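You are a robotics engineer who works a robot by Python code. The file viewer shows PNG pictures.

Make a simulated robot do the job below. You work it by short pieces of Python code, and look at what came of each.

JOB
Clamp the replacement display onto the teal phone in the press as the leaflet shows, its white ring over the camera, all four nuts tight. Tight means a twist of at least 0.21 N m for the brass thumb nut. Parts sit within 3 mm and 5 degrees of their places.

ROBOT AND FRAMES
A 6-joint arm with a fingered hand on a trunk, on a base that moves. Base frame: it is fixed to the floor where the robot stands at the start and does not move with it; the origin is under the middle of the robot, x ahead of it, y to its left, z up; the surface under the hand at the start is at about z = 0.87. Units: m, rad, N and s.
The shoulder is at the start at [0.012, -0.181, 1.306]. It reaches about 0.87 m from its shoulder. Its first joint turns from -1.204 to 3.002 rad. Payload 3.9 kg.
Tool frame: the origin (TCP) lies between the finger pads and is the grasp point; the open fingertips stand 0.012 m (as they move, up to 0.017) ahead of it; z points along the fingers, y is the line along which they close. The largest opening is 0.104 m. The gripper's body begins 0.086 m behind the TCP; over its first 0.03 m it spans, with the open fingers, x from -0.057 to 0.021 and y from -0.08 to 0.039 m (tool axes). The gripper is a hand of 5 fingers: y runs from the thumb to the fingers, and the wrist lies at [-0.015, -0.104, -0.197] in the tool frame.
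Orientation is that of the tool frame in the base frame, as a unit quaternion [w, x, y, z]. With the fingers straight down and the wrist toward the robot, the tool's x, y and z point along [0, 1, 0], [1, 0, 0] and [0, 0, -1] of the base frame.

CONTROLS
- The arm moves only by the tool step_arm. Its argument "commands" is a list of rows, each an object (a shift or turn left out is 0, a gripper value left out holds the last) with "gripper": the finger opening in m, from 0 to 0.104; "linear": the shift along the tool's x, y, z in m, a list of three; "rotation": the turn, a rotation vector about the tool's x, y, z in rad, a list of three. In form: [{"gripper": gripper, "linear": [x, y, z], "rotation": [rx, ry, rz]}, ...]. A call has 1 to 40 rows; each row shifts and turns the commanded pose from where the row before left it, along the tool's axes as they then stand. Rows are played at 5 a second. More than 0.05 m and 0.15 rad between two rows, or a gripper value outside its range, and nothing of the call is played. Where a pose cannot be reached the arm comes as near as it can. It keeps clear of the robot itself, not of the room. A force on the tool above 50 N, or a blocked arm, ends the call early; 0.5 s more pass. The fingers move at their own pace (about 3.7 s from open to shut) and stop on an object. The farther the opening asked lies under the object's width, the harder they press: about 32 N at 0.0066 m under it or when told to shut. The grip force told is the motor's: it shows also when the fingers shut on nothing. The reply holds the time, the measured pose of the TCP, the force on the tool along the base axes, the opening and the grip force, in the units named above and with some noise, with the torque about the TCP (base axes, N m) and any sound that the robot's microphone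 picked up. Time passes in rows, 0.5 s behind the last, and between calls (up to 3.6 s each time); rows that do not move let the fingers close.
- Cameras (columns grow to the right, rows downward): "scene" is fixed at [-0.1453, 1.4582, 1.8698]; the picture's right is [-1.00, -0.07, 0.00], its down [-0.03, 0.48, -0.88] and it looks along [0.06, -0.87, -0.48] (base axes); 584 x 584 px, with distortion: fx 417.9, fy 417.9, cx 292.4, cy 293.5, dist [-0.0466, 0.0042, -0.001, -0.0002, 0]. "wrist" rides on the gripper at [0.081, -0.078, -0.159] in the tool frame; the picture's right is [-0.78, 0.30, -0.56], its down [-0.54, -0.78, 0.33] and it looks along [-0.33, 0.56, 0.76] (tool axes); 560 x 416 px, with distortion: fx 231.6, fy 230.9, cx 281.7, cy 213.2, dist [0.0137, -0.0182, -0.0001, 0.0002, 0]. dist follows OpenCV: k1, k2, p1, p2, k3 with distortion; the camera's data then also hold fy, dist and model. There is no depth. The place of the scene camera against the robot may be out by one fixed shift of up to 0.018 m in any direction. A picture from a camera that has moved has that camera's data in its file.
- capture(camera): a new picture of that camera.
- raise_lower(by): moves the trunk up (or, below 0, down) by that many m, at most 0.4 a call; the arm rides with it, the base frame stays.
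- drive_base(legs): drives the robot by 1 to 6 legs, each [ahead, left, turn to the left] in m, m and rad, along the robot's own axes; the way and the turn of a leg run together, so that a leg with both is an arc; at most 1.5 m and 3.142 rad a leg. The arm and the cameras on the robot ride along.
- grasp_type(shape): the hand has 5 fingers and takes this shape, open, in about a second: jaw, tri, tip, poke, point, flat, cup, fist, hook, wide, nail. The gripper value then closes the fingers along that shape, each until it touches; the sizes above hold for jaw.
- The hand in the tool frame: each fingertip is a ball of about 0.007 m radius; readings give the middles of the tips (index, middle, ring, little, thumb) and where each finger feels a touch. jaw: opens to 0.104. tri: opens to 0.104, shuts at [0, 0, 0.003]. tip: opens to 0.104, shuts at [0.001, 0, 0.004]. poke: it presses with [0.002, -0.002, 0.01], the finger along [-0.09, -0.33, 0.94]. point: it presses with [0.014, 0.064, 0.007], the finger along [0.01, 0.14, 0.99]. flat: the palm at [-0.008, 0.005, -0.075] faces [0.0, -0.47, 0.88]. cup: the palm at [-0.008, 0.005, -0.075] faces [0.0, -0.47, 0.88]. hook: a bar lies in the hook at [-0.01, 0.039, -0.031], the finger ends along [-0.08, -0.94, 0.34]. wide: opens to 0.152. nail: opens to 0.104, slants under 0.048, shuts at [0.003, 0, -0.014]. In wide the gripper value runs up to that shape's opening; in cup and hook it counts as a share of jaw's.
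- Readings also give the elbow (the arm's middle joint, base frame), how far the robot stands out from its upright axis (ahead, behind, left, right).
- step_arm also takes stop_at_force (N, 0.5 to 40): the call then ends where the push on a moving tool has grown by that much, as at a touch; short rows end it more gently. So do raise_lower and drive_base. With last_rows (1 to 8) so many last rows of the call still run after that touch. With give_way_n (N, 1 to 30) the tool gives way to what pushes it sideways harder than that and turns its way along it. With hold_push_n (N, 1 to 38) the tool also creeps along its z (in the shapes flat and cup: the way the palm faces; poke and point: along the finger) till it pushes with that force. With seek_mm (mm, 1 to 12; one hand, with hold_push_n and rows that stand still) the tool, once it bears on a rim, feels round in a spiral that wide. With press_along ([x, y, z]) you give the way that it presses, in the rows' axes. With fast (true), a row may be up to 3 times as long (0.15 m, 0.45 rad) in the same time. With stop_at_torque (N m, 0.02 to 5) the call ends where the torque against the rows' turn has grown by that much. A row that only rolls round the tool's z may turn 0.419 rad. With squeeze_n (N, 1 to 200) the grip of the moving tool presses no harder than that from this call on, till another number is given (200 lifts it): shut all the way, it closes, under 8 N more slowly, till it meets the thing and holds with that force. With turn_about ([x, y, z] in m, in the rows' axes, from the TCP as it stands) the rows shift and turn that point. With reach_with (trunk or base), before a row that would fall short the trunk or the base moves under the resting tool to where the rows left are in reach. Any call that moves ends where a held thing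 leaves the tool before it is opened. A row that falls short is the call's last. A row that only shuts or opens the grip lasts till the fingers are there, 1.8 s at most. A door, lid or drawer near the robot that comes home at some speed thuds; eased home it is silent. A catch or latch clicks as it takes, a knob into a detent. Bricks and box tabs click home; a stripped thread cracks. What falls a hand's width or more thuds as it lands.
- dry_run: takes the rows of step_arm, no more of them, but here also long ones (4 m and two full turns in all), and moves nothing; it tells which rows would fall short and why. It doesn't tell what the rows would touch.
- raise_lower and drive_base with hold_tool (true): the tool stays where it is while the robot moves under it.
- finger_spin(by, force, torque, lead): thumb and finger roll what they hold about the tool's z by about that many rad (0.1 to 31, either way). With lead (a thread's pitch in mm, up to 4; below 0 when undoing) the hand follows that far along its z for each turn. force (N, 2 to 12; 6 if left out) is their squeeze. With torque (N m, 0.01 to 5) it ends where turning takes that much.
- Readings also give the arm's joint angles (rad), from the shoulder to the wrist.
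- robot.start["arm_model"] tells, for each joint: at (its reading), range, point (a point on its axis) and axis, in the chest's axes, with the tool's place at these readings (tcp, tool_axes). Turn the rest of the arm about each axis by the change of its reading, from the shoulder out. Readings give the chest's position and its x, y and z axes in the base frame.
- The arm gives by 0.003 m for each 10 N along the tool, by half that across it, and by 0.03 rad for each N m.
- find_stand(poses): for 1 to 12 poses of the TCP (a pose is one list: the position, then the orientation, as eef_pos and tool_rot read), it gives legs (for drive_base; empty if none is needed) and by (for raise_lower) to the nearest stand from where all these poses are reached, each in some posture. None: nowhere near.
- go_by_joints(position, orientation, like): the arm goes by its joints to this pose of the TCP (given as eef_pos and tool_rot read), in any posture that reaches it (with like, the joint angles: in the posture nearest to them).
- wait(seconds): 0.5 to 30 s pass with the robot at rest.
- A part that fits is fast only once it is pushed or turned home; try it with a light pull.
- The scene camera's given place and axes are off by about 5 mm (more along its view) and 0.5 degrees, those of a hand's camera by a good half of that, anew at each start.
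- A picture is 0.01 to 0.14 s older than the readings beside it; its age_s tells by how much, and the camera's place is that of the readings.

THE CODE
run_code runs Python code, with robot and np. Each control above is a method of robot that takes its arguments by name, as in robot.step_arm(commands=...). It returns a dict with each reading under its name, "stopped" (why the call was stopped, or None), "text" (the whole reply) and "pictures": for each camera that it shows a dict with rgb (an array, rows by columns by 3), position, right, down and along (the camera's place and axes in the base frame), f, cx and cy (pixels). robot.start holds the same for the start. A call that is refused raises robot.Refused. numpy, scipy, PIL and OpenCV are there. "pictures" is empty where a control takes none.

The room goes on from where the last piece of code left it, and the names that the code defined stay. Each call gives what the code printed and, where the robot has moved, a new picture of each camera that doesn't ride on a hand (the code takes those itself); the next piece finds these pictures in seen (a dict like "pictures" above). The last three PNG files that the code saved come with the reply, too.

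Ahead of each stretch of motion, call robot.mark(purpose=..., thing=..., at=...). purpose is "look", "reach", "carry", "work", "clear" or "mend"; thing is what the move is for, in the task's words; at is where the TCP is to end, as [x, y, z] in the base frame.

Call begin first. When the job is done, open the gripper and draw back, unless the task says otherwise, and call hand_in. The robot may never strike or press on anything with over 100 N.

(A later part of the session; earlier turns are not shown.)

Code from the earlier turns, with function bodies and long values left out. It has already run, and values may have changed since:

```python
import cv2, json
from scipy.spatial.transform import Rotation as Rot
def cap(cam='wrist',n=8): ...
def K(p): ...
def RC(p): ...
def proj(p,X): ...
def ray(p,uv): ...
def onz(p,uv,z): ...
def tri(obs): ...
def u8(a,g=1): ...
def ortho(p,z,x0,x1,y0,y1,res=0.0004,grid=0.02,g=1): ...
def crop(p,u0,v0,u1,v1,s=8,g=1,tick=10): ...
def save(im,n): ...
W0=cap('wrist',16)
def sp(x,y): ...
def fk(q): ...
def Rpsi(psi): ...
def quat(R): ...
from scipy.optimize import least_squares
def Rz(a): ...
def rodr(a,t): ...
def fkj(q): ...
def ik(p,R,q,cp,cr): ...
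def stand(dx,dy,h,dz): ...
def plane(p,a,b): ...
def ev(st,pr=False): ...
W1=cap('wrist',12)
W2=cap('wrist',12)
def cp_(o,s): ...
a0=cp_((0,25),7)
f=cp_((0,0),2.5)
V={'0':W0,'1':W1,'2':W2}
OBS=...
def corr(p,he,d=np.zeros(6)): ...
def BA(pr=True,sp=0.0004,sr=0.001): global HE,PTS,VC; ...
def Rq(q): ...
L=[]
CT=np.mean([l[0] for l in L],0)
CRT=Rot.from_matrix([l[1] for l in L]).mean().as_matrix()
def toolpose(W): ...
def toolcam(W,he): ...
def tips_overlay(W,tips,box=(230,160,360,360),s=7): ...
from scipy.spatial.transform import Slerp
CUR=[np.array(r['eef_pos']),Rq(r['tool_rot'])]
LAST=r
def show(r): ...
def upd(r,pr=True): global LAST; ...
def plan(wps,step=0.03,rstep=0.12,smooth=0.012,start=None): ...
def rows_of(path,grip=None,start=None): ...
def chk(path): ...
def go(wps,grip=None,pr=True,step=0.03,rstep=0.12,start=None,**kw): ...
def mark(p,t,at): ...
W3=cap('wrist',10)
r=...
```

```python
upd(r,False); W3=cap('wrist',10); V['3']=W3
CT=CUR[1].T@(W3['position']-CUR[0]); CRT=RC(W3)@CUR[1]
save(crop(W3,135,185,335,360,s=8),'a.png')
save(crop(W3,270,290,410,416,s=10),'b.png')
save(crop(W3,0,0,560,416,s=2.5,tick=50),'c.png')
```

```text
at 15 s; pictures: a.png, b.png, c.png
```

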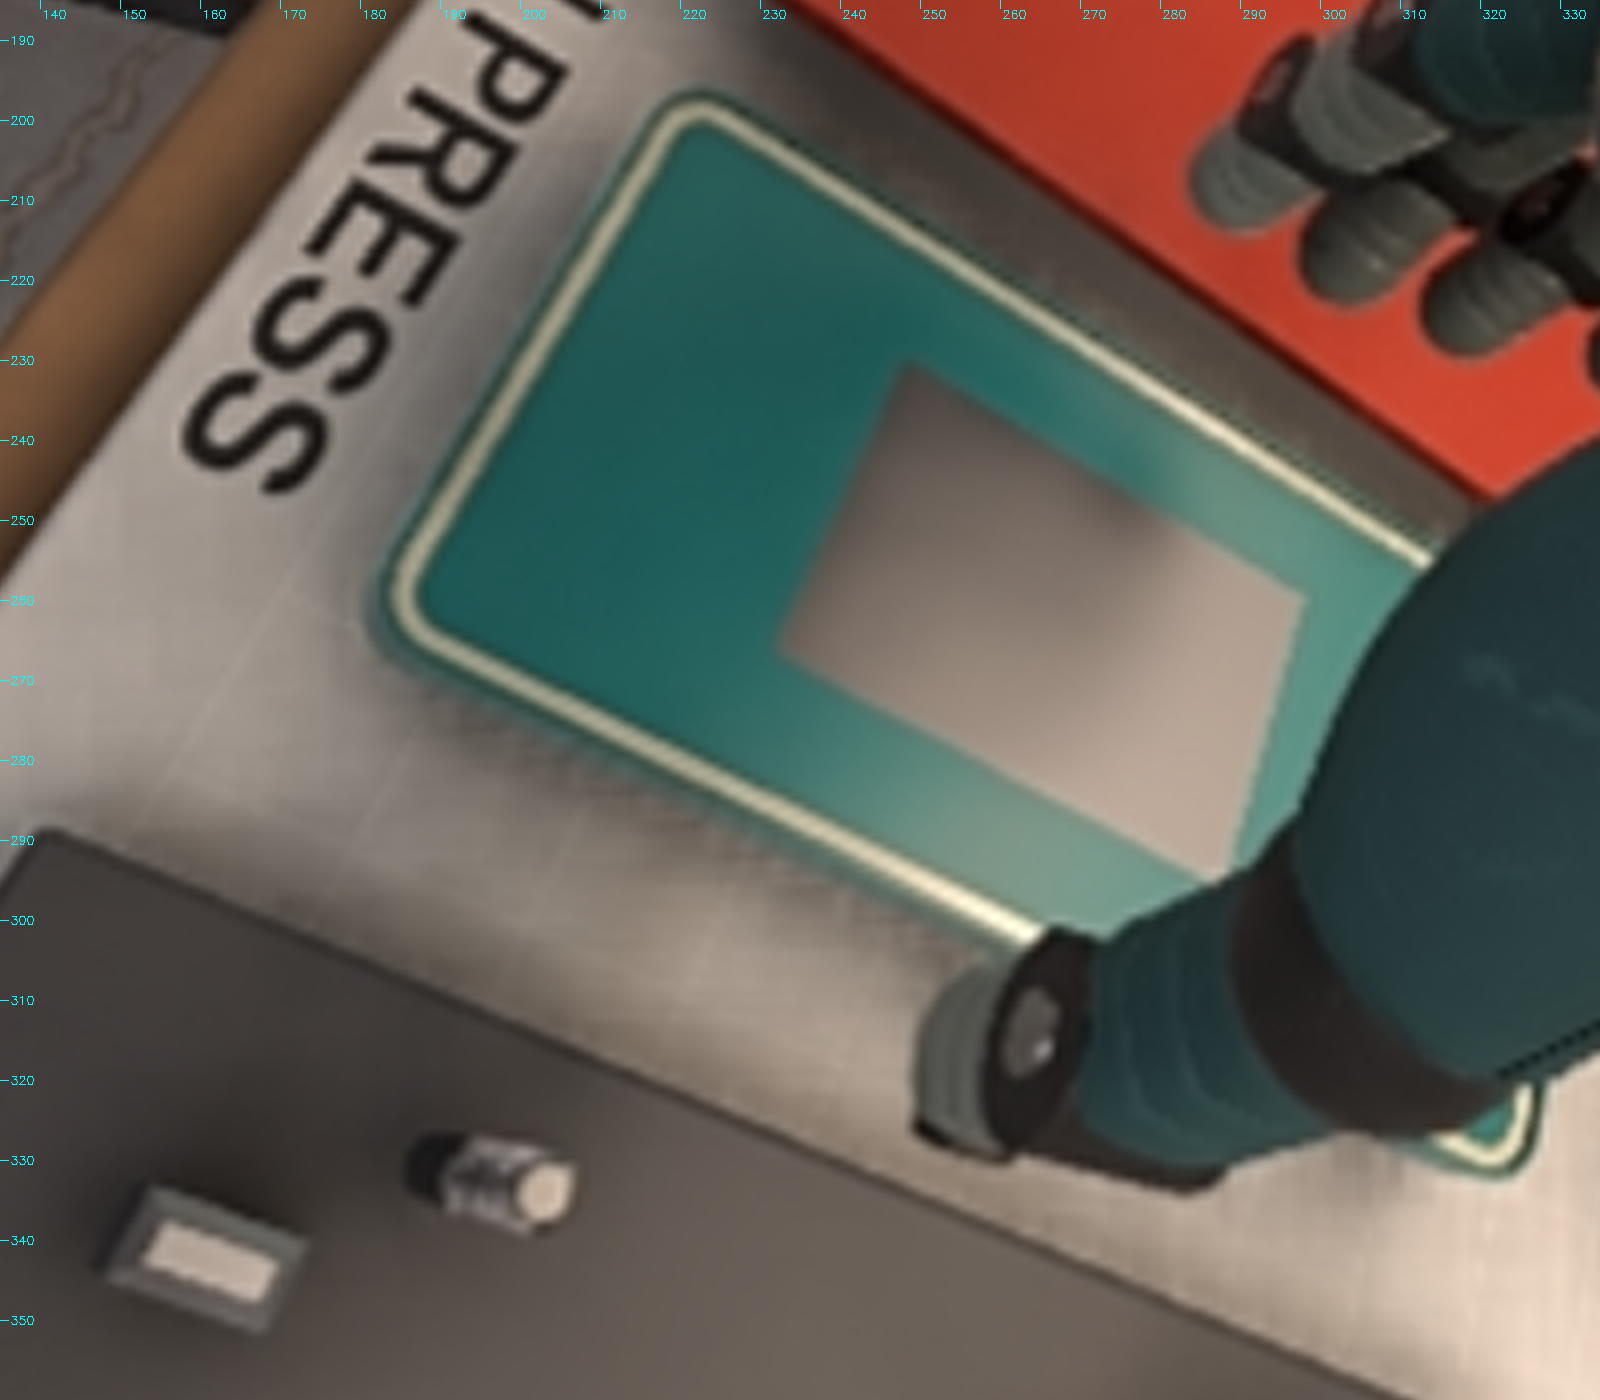

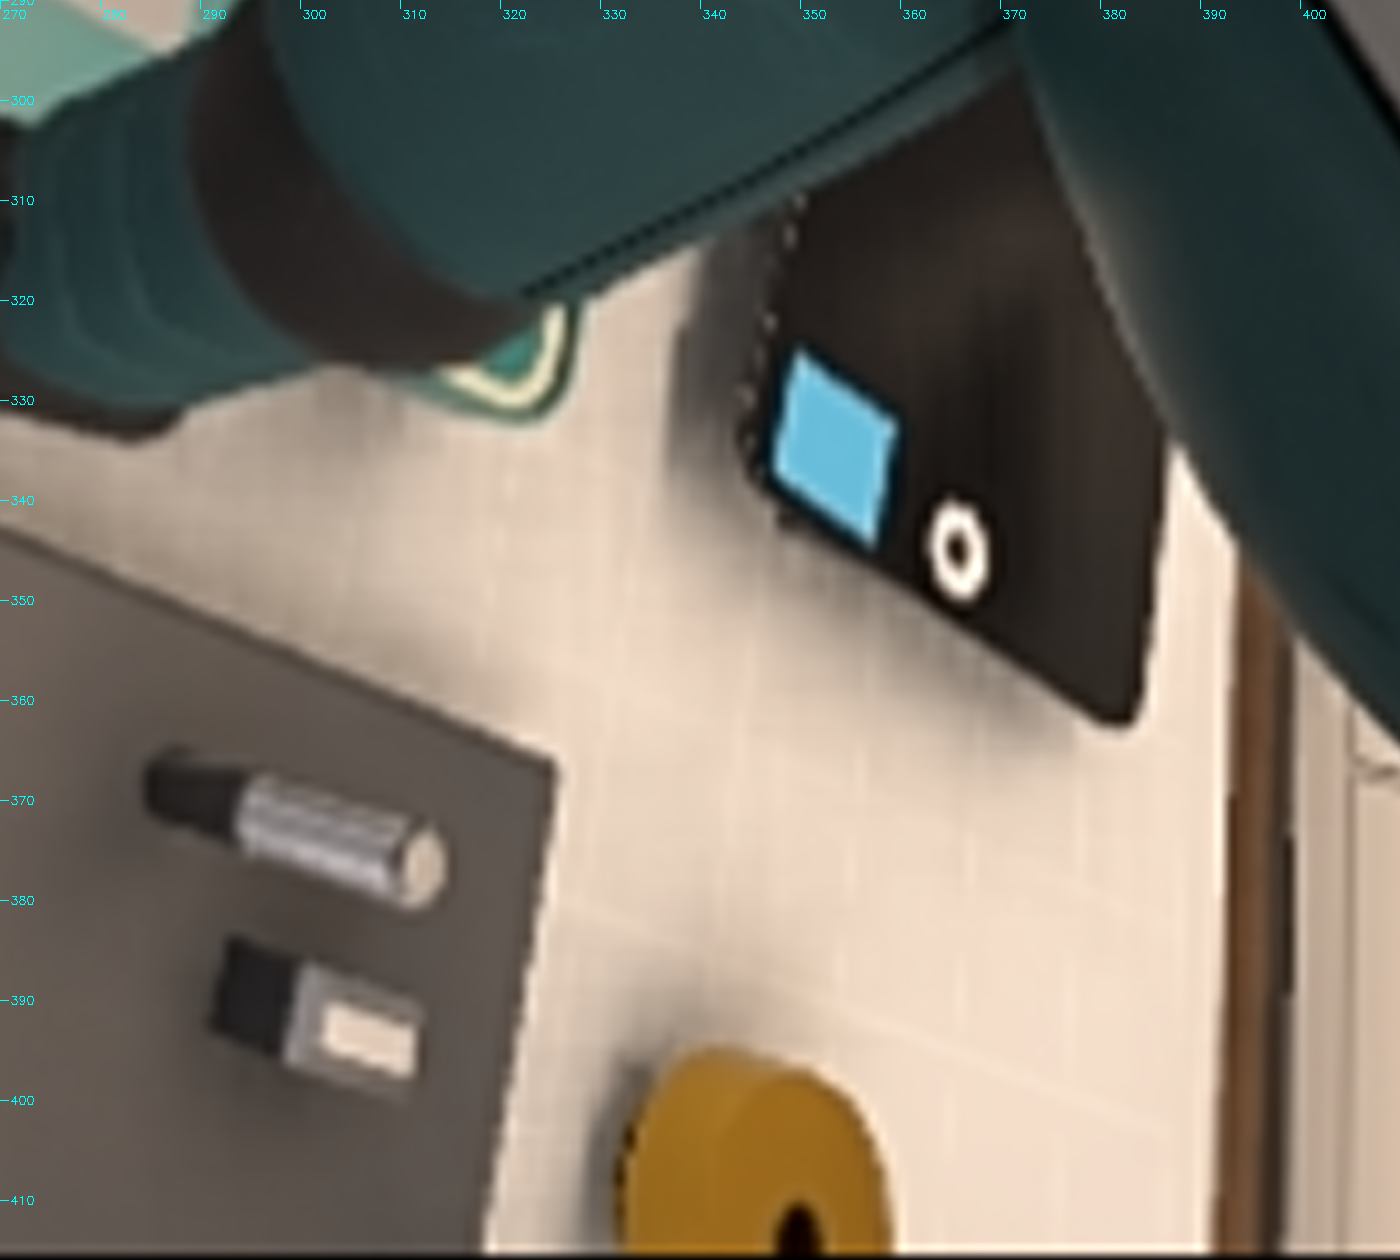

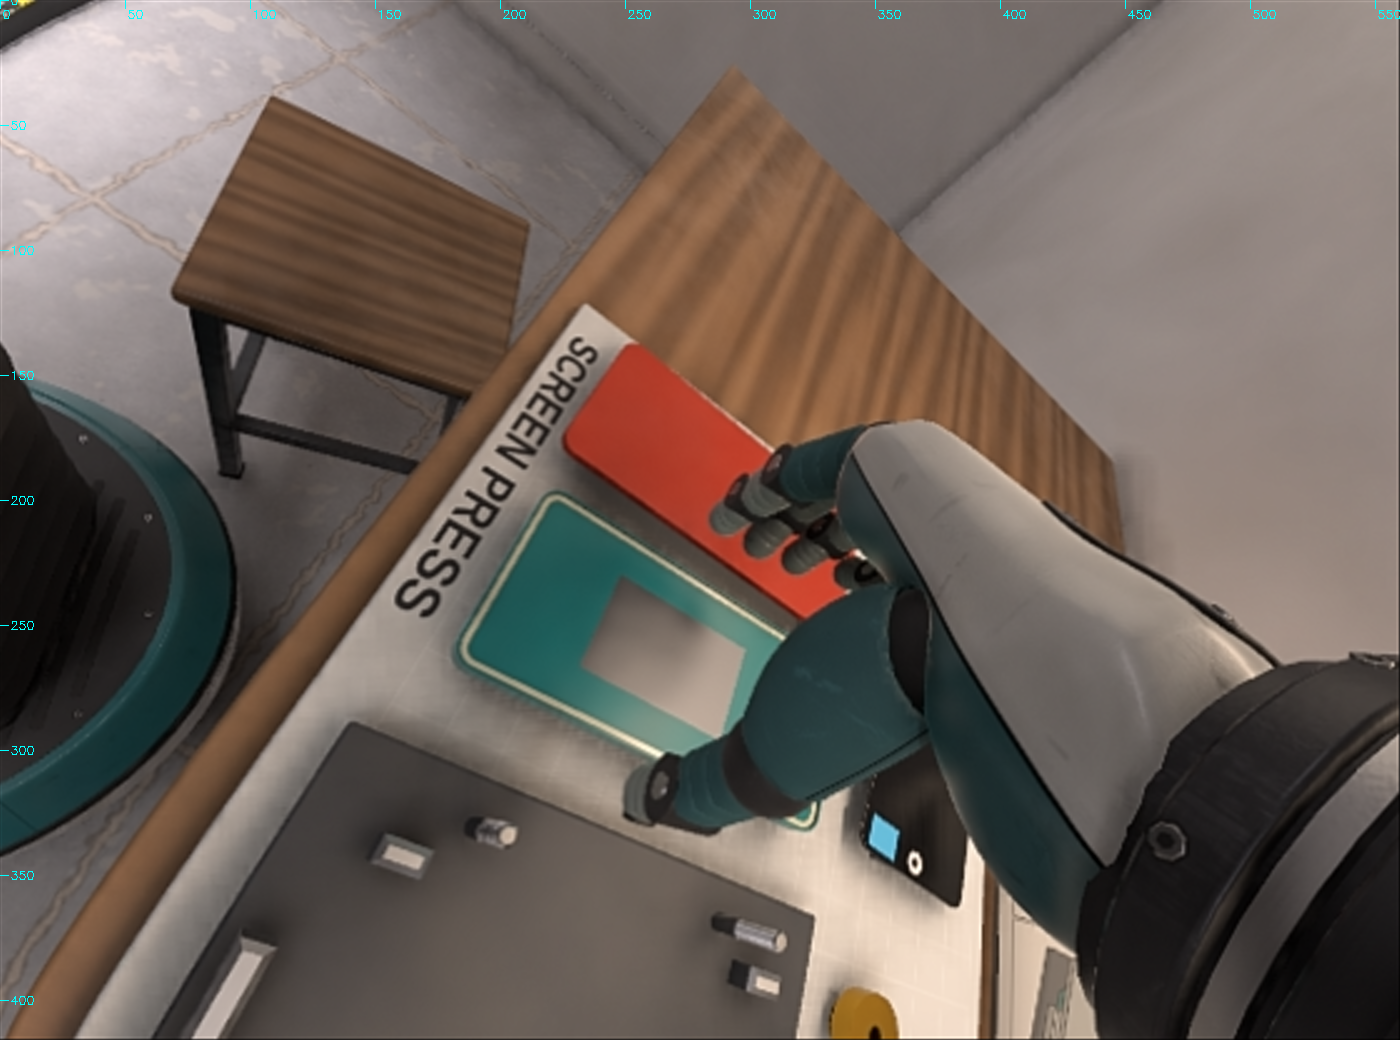

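```python
a3=cp_((135,185),8);b3=cp_((270,290),10)
def add(v,d):
    for k,uv in d.items(): OBS.setdefault(k,{})[v]=np.array(uv,float)
add('3',{'battNL':a3(907,357),'battFL':a3(1308,600),'battNR':a3(773,650),'bNL':a3(42,825),'sNL':a3(545,1191),'gNL':a3(210,1260),'sFL':b3(423,864),'gFL':b3(369,1039),'bFL':b3(559,763),'ring':b3(958,549),'blue':b3(834,448),'nut1':b3(799,1245),'matNL':f(585,303)})
add('0',{'ring':a0(1387,583),'blue':a0(1327,612)})
SIG={'0':(0.0004,0.001),'1':(0.0012,0.003),'2':(0.0012,0.003)}
LEVEL=[['battNL','battFL','battFR','battNR','orange','cam'],['bNL','bFL','bFR'],['matFL','matNL'],['sNL','sFL','sNR','sFR'],['gNL','gFL','gNR','gFR'],['hNL','hFL','hNR','hFR'],['nut1','nut2','nut3','nut4']]
TIPOBS=[(np.array(t),uv) for t,uv in zip(LAST['fingertips'][:3],[a3(1240,180),a3(1350,256),a3(1469,306)])]
def BA(pr=True,tips=0):
    global HE,PTS,VC
    names=[k for k in OBS if len(OBS[k])>1]; vs=list(V)
    X0=np.array([tri([(V[v],uv) for v,uv in OBS[k].items()])[0] for k in names])
    def un(x): return x[:6],x[6:6+6*len(vs)].reshape(-1,6),x[6+6*len(vs):].reshape(-1,3)
    byv={v:[(i,OBS[k][v]) for i,k in enumerate(names) if v in OBS[k]] for v in vs}
    sg=np.array([np.repeat(SIG.get(v,(0.0003,0.0008)),3) for v in vs])
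    lv=[[names.index(k) for k in l if k in names] for l in LEVEL]
    def fun(x):
        he,D,X=un(x); out=[he[:3]/0.003,he[3:]/0.005,(D/sg).ravel()]
        for l in lv:
            if len(l)>1: out.append((X[l,2]-X[l,2].mean())/0.0002)
        if tips:
            c=toolcam(W3,he); out.append(((proj(c,[t for t,_ in TIPOBS])-[u for _,u in TIPOBS])/tips).ravel())
        for j,v in enumerate(vs):
            if byv[v]: out.append(((proj(corr(V[v],he,D[j]),X[[i for i,_ in byv[v]]])-np.array([u for _,u in byv[v]]))/0.2).ravel())
        return np.concatenate(out)
    s=least_squares(fun,np.r_[np.zeros(6+6*len(vs)),X0.ravel()],x_scale=0.001,loss='soft_l1',f_scale=2)
    he,D,X=un(s.x); HE=he; PTS=dict(zip(names,X)); VC={v:corr(V[v],he,D[j]) for j,v in enumerate(vs)}
    sd=np.sqrt(np.diag(np.linalg.inv(s.jac.T@s.jac))); 
    print('HE',he*1000,'sd',sd[:6]*1000,'cost',s.cost); print(np.round(D*1000,2))
    print('tips',(proj(toolcam(W3,he),[t for t,_ in TIPOBS])-[u for _,u in TIPOBS]).ravel())
    if pr:
        for i,k in enumerate(names): print(k,X[i],np.round(un(sd)[2][i]*1000,1),{v:round(float(np.linalg.norm(proj(VC[v],X[i])[0]-uv)),2) for v,uv in OBS[k].items()})
BA(); BA(tips=2)
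save(np.hstack([ortho(VC[v],PTS['battNL'][2],0.51,0.72,-0.04,0.17,res=0.00025,grid=0.01) for v in '03']),'b.png')
```

```text
HE [-2.5144 -1.0684 -0.2092  3.4734  1.7829  3.068 ] sd [1.828  1.1399 2.1587 2.9943 2.3663 3.5498] cost 49.81473016127733
[[ 0.01  0.02 -0.04  1.04 -0.05 -0.86]
 [ 0.25 -0.14  0.74  2.05 -0.02  1.52]
 [-1.25  0.92  0.56  0.56 -0.62  1.02]
 [ 0.05 -0.06 -0.06 -0.76  0.12  0.42]]
tips [-1.3127  0.7687 -1.0796  0.9898 -2.0158  0.203 ]
battNL [0.5782 0.0522 0.8981] [1.  1.  2.8] {'0': 0.18, '1': 0.24, '2': 0.13, '3': 0.16}
battFL [0.6434 0.0471 0.8982] [1.2 1.2 2.8] {'0': 0.05, '1': 0.23, '2': 0.04, '3': 0.06}
battFR [0.6402 0.0076 0.8982] [1.2 1.1 2.8] {'0': 0.16, '1': 0.25, '2': 0.08}
battNR [0.5751 0.0123 0.8982] [0.9 0.9 2.8] {'0': 0.2, '1': 0.37, '2': 0.1, '3': 0.17}
orange [0.6709 0.025  0.8982] [1.4 1.3 2.8] {'0': 0.23, '1': 0.08, '2': 0.16}
cam [0.6884 0.024  0.8982] [1.4 1.3 2.8] {'0': 0.08, '1': 0.02, '2': 0.08}
nut1 [ 0.7391 -0.0743  0.8975] [1.8 1.5 2.9] {'0': 0.17, '1': 0.11, '2': 0.09, '3': 0.06}
sNL [ 0.5634 -0.0434  0.927 ] [0.9 0.8 2.8] {'0': 0.03, '1': 0.09, '2': 0.27, '3': 0.2}
sFL [ 0.6593 -0.0508  0.9268] [1.3 1.2 2.8] {'0': 0.07, '1': 1.0, '2': 0.06, '3': 0.19}
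sNR [ 0.5554 -0.1515  0.9269] [1.1 1.  2.8] {'0': 0.19, '1': 0.18}
bNL [ 0.518  -0.0267  0.8922] [0.7 0.7 2.8] {'0': 0.41, '1': 0.48, '2': 0.31, '3': 0.31}
bFL [ 0.7058 -0.0406  0.8923] [1.6 1.4 2.8] {'0': 0.15, '1': 0.15, '3': 0.06}
bNR [ 0.5104 -0.1601  0.8854] [1.2 0.9 3.2] {'0': 0.17, '1': 0.15}
matFL [0.8481 0.1618 0.8798] [2.5 2.4 3. ] {'0': 0.18, '2': 0.12, '1': 0.17}
matNL [0.519  0.1854 0.8798] [1.1 1.6 3. ] {'1': 0.11, '2': 0.19, '3': 0.27}
gNL [ 0.5453 -0.0549  0.9051] [0.9 0.8 2.8] {'0': 0.68, '1': 0.74, '2': 0.21, '3': 0.24}
gFL [ 0.6752 -0.0646  0.9052] [1.4 1.2 2.8] {'0': 0.36, '1': 0.67, '2': 0.14, '3': 0.18}
gNR [ 0.5396 -0.1376  0.9051] [1.  0.9 2.8] {'0': 0.13, '1': 0.12}
hNL [ 0.5558 -0.2391  0.897 ] [1.6 1.3 3.1] {'0': 0.08, '1': 0.06}
hFL [ 0.6521 -0.2466  0.897 ] [2.1 1.5 3.2] {'0': 0.19, '1': 0.12}
ring [ 0.7648 -0.0082  0.8917] [3.6 1.7 3.8] {'3': 0.04, '0': 0.06}
blue [ 0.739  -0.0033  0.895 ] [3.6 1.6 4. ] {'3': 0.08, '0': 0.12}
HE [-3.5505 -0.6085  0.9621  3.8196  1.6596  3.0483] sd [0.9658 0.8131 1.2705 2.7732 2.1458 3.0073] cost 50.11502251798575
[[ 0.02  0.   -0.06  1.05 -0.11 -0.84]
 [ 0.18 -0.21  0.74  2.12  0.04  1.56]
 [-1.31  0.74  0.51  0.69 -0.5   1.05]
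 [ 0.05 -0.03 -0.04 -0.79  0.11  0.4 ]]
tips [-0.2156  0.1878  0.0661  0.4702 -0.8168 -0.2823]
battNL [0.578  0.0521 0.8967] [0.9 0.9 1.8] {'0': 0.18, '1': 0.25, '2': 0.13, '3': 0.16}
battFL [0.6432 0.0469 0.8968] [1.1 1.  1.9] {'0': 0.05, '1': 0.23, '2': 0.04, '3': 0.06}
battFR [0.6399 0.0075 0.8968] [1.1 1.  1.9] {'0': 0.16, '1': 0.26, '2': 0.08}
battNR [0.575  0.0122 0.8968] [0.8 0.8 1.9] {'0': 0.19, '1': 0.37, '2': 0.1, '3': 0.16}
orange [0.6707 0.0249 0.8967] [1.2 1.1 1.9] {'0': 0.23, '1': 0.08, '2': 0.16}
cam [0.6881 0.0238 0.8968] [1.3 1.1 1.9] {'0': 0.08, '1': 0.02, '2': 0.08}
nut1 [ 0.7388 -0.0743  0.8961] [1.7 1.2 2. ] {'0': 0.17, '1': 0.11, '2': 0.09, '3': 0.05}
sNL [ 0.5632 -0.0434  0.9255] [0.9 0.7 1.8] {'0': 0.03, '1': 0.08, '2': 0.28, '3': 0.2}
sFL [ 0.659  -0.0508  0.9254] [1.3 0.9 1.8] {'0': 0.06, '1': 1.0, '2': 0.06, '3': 0.18}
sNR [ 0.5552 -0.1514  0.9255] [1.  0.8 1.8] {'0': 0.19, '1': 0.18}
bNL [ 0.5179 -0.0267  0.8908] [0.7 0.6 1.9] {'0': 0.41, '1': 0.48, '2': 0.3, '3': 0.3}
bFL [ 0.7055 -0.0407  0.8909] [1.5 1.1 1.9] {'0': 0.15, '1': 0.15, '3': 0.05}
bNR [ 0.5102 -0.16    0.8841] [1.1 0.7 2.4] {'0': 0.17, '1': 0.14}
matFL [0.8477 0.1616 0.8783] [2.2 2.1 2.1] {'0': 0.18, '2': 0.12, '1': 0.17}
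matNL [0.5189 0.1852 0.8783] [0.9 1.5 2.1] {'1': 0.11, '2': 0.19, '3': 0.26}
gNL [ 0.5451 -0.0549  0.9037] [0.8 0.6 1.8] {'0': 0.68, '1': 0.74, '2': 0.21, '3': 0.24}
gFL [ 0.6749 -0.0647  0.9038] [1.3 1.  1.8] {'0': 0.36, '1': 0.66, '2': 0.14, '3': 0.18}
gNR [ 0.5395 -0.1375  0.9037] [1.  0.7 1.8] {'0': 0.12, '1': 0.12}
hNL [ 0.5555 -0.2389  0.8957] [1.5 1.1 2.4] {'0': 0.08, '1': 0.06}
hFL [ 0.6518 -0.2465  0.8957] [2.  1.3 2.4] {'0': 0.19, '1': 0.12}
ring [ 0.7643 -0.0083  0.8903] [3.5 1.5 3.2] {'3': 0.04, '0': 0.06}
blue [ 0.7386 -0.0035  0.8937] [3.5 1.4 3.4] {'3': 0.08, '0': 0.12}
at 15 s; pictures: b.png
```

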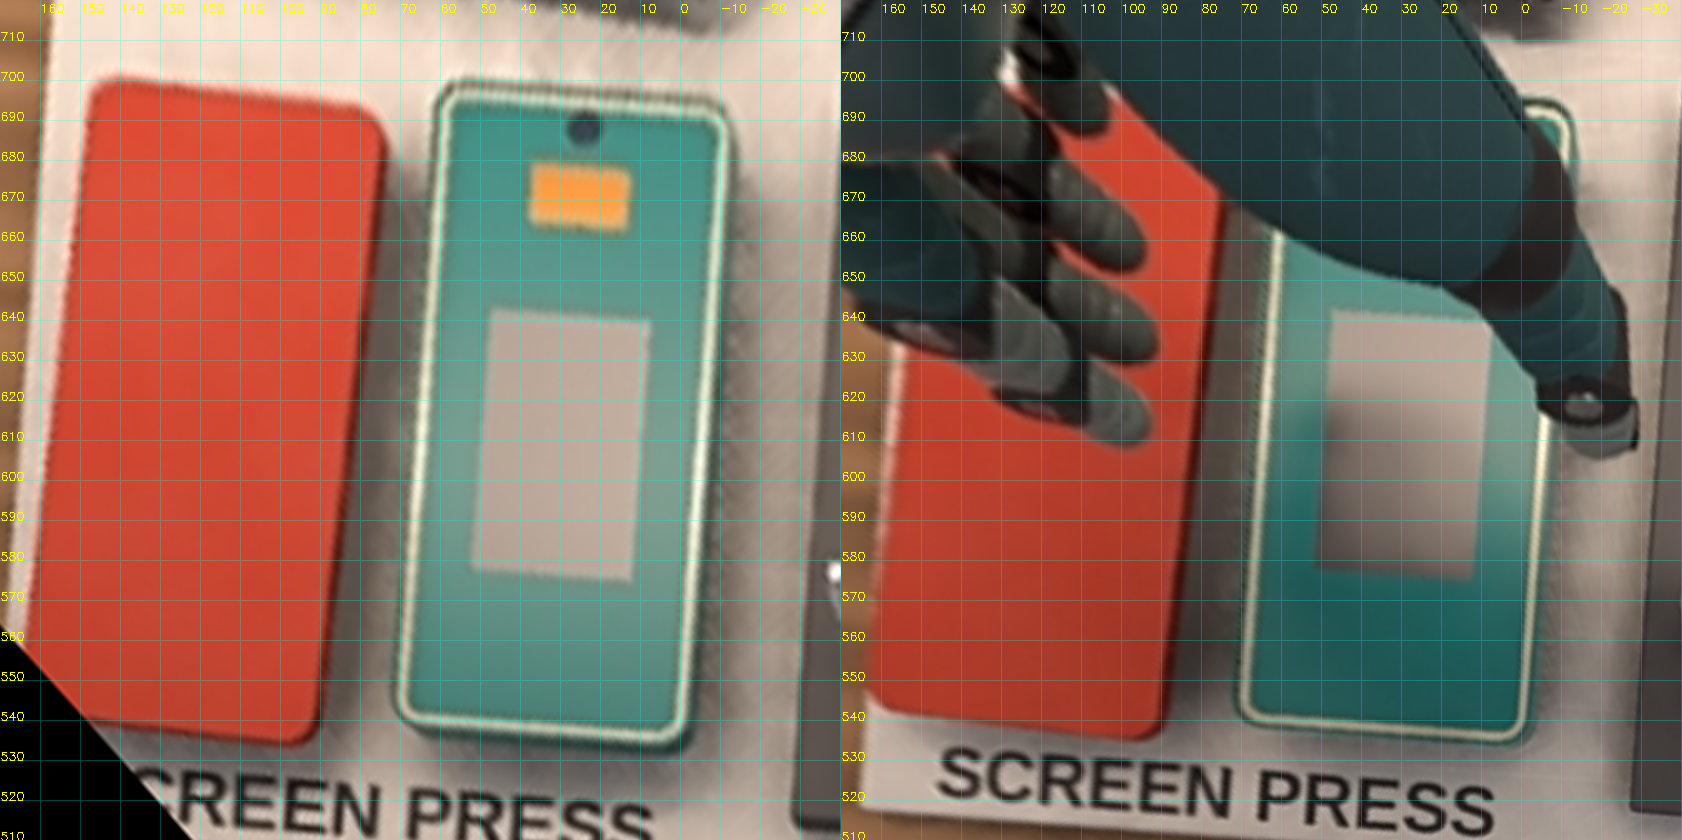

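```python
OBS.pop('bNR')
def still(n,grip=None,pr=True,**kw):
    d={} if grip is None else {'gripper':float(grip)}
    return upd(robot.step_arm(commands=[dict(d,linear=[0,0,0]) for _ in range(n)],**kw),pr)
def settle(t=0.5,pr=False): return upd(robot.wait(seconds=t),pr)
mark('reach','teal phone',[0.600,0.030,0.897])
r=go([((0.600,0.030,0.918),Rpsi(85.5),0.008),((0.600,0.030,0.897),None,0.005)],grip=0.080,stop_at_force=4)
if not r['stopped']:
    r=still(2,grip=0.060,squeeze_n=14)
W=cap('wrist',6); save(crop(W,130,130,400,400,s=5),'a.png')
```

```text
stopped None t 16.8 pos [0.6001, 0.0297, 0.8973] psi 85.53 z [ 0.0061  0.0018 -1.    ] F [0.0, 0.9, -0.1] T [0.02, 0.0, 0.0] w 0.078 0.0
    fingertips: [[0.0059, 0.0464, 0.0041], [-0.0114, 0.0472, 0.0044], [-0.0268, 0.0485, 0.0002], [-0.0423, 0.0462, -0.0139], [0.0001, -0.0479, 0.0029]]
    joint angles: [0.386, -0.021, 0.0, 1.682, 0.581, -1.751, -0.993]
    joints allow a turn about the tool's z of: [0.524, -0.524]
    err mm [ 0.1 -0.3  0.3] rot mrad [ 1.7633 -6.0753  0.5014]
stopped None t 18.2 pos [0.6001, 0.0294, 0.8973] psi 85.64 z [ 0.006  -0.0002 -1.    ] F [-0.2, -0.2, 0.2] T [-0.08, 0.01, 0.03] w 0.0695 14.5
    mean force: [-0.21, 0.02, -0.01]
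    fingertips: [[0.0062, 0.042, 0.0037], [-0.0112, 0.042, 0.0049], [-0.0283, 0.0422, -0.0001], [-0.0417, 0.0356, -0.0098], [0.0003, -0.0431, 0.0027]]
    touch: [[0.0062, 0.0371, 0.0041], [-0.0105, 0.0364, 0.0039], [-0.0275, 0.0376, 0.001], -, [-0.0005, -0.0383, 0.0022]]
    joint angles: [0.386, -0.021, 0.0, 1.682, 0.581, -1.751, -0.995]
    joints allow a turn about the tool's z of: [0.524, -0.524]
at 18 s; pictures: scene, a.png
```

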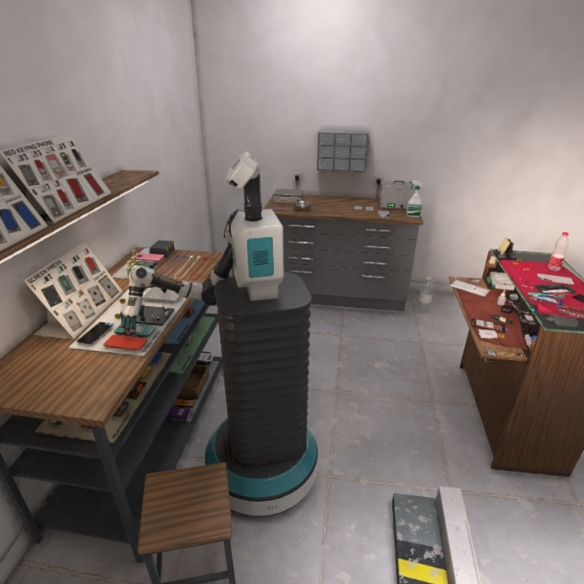

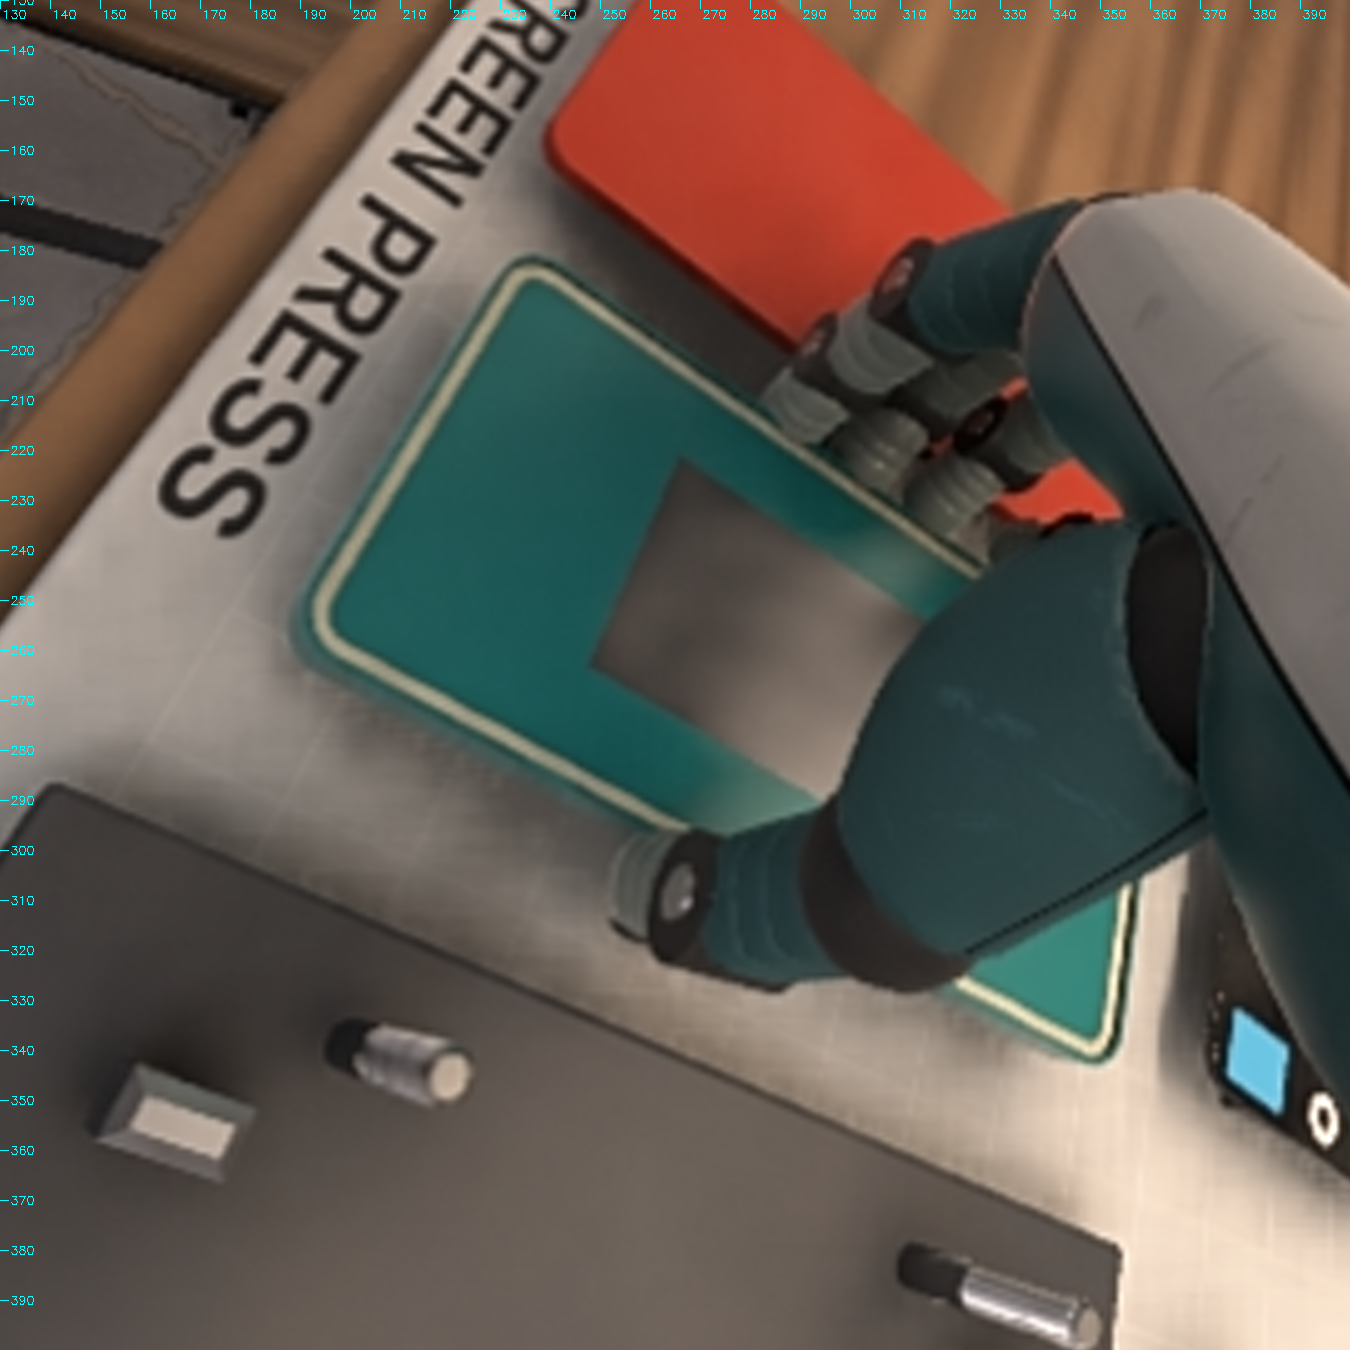

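```python
W4=W
mark('carry','teal phone',[0.5906,-0.101,0.899])
p=CUR[0].copy()
r=go([(p+[0,0,0.012],None,0.008),(p+[0,-0.003,0.048],None,0.02),(p+[-0.001,-0.022,0.060],Rpsi(85.7),0.025),((0.592,-0.088,0.957),None,0.025),((0.5906,-0.101,0.945),None,0.015),((0.5906,-0.101,0.922),None,0.012)])
settle(0.5,True)
W5=cap('wrist',10); save(crop(W5,150,130,400,416,s=5),'a.png')
save(ortho(corr(W5,HE),CUR[0][2]-0.0005,0.50,0.72,-0.19,-0.01,res=0.0002,grid=0.01),'b.png')
```

```text
stopped None t 21.7 pos [0.5908, -0.1005, 0.9219] psi 85.53 z [-0.002   0.0001 -1.    ] F [-0.7, -0.3, -2.2] T [0.02, 0.03, 0.0] w 0.0695 14.1
    fingertips: [[0.0062, 0.042, 0.0037], [-0.0112, 0.042, 0.0049], [-0.0283, 0.0422, -0.0001], [-0.0414, 0.0362, -0.0111], [0.0003, -0.0431, 0.0027]]
    touch: [[0.0061, 0.0374, 0.0044], [-0.011, 0.0368, 0.0036], [-0.0274, 0.0372, 0.0021], -, [-0.0006, -0.0371, 0.0023]]
    joint angles: [0.257, 0.438, 0.0, 1.864, 1.047, -1.705, -0.869]
    joints allow a turn about the tool's z of: [1.396, -0.349]
    err mm [ 0.2  0.5 -0.1] rot mrad [ 0.075   1.9991 -2.9893]
stopped None t 22.2 pos [0.5909, -0.1005, 0.922] psi 85.53 z [-0.002   0.0001 -1.    ] F [-0.1, -1.0, -1.6] T [0.0, 0.04, -0.01] w 0.0695 13.5
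    mean force: [0.32, 0.32, -1.02]
    fingertips: [[0.0062, 0.042, 0.0037], [-0.0112, 0.042, 0.0049], [-0.0283, 0.0422, -0.0001], [-0.0414, 0.0362, -0.0111], [0.0003, -0.0431, 0.0027]]
    touch: [[0.0062, 0.0378, 0.0036], [-0.0112, 0.0367, 0.0038], [-0.0269, 0.0371, 0.0015], -, [0.0003, -0.038, 0.0034]]
    joint angles: [0.257, 0.438, 0.0, 1.864, 1.047, -1.705, -0.869]
at 22 s; pictures: scene, a.png, b.png
```

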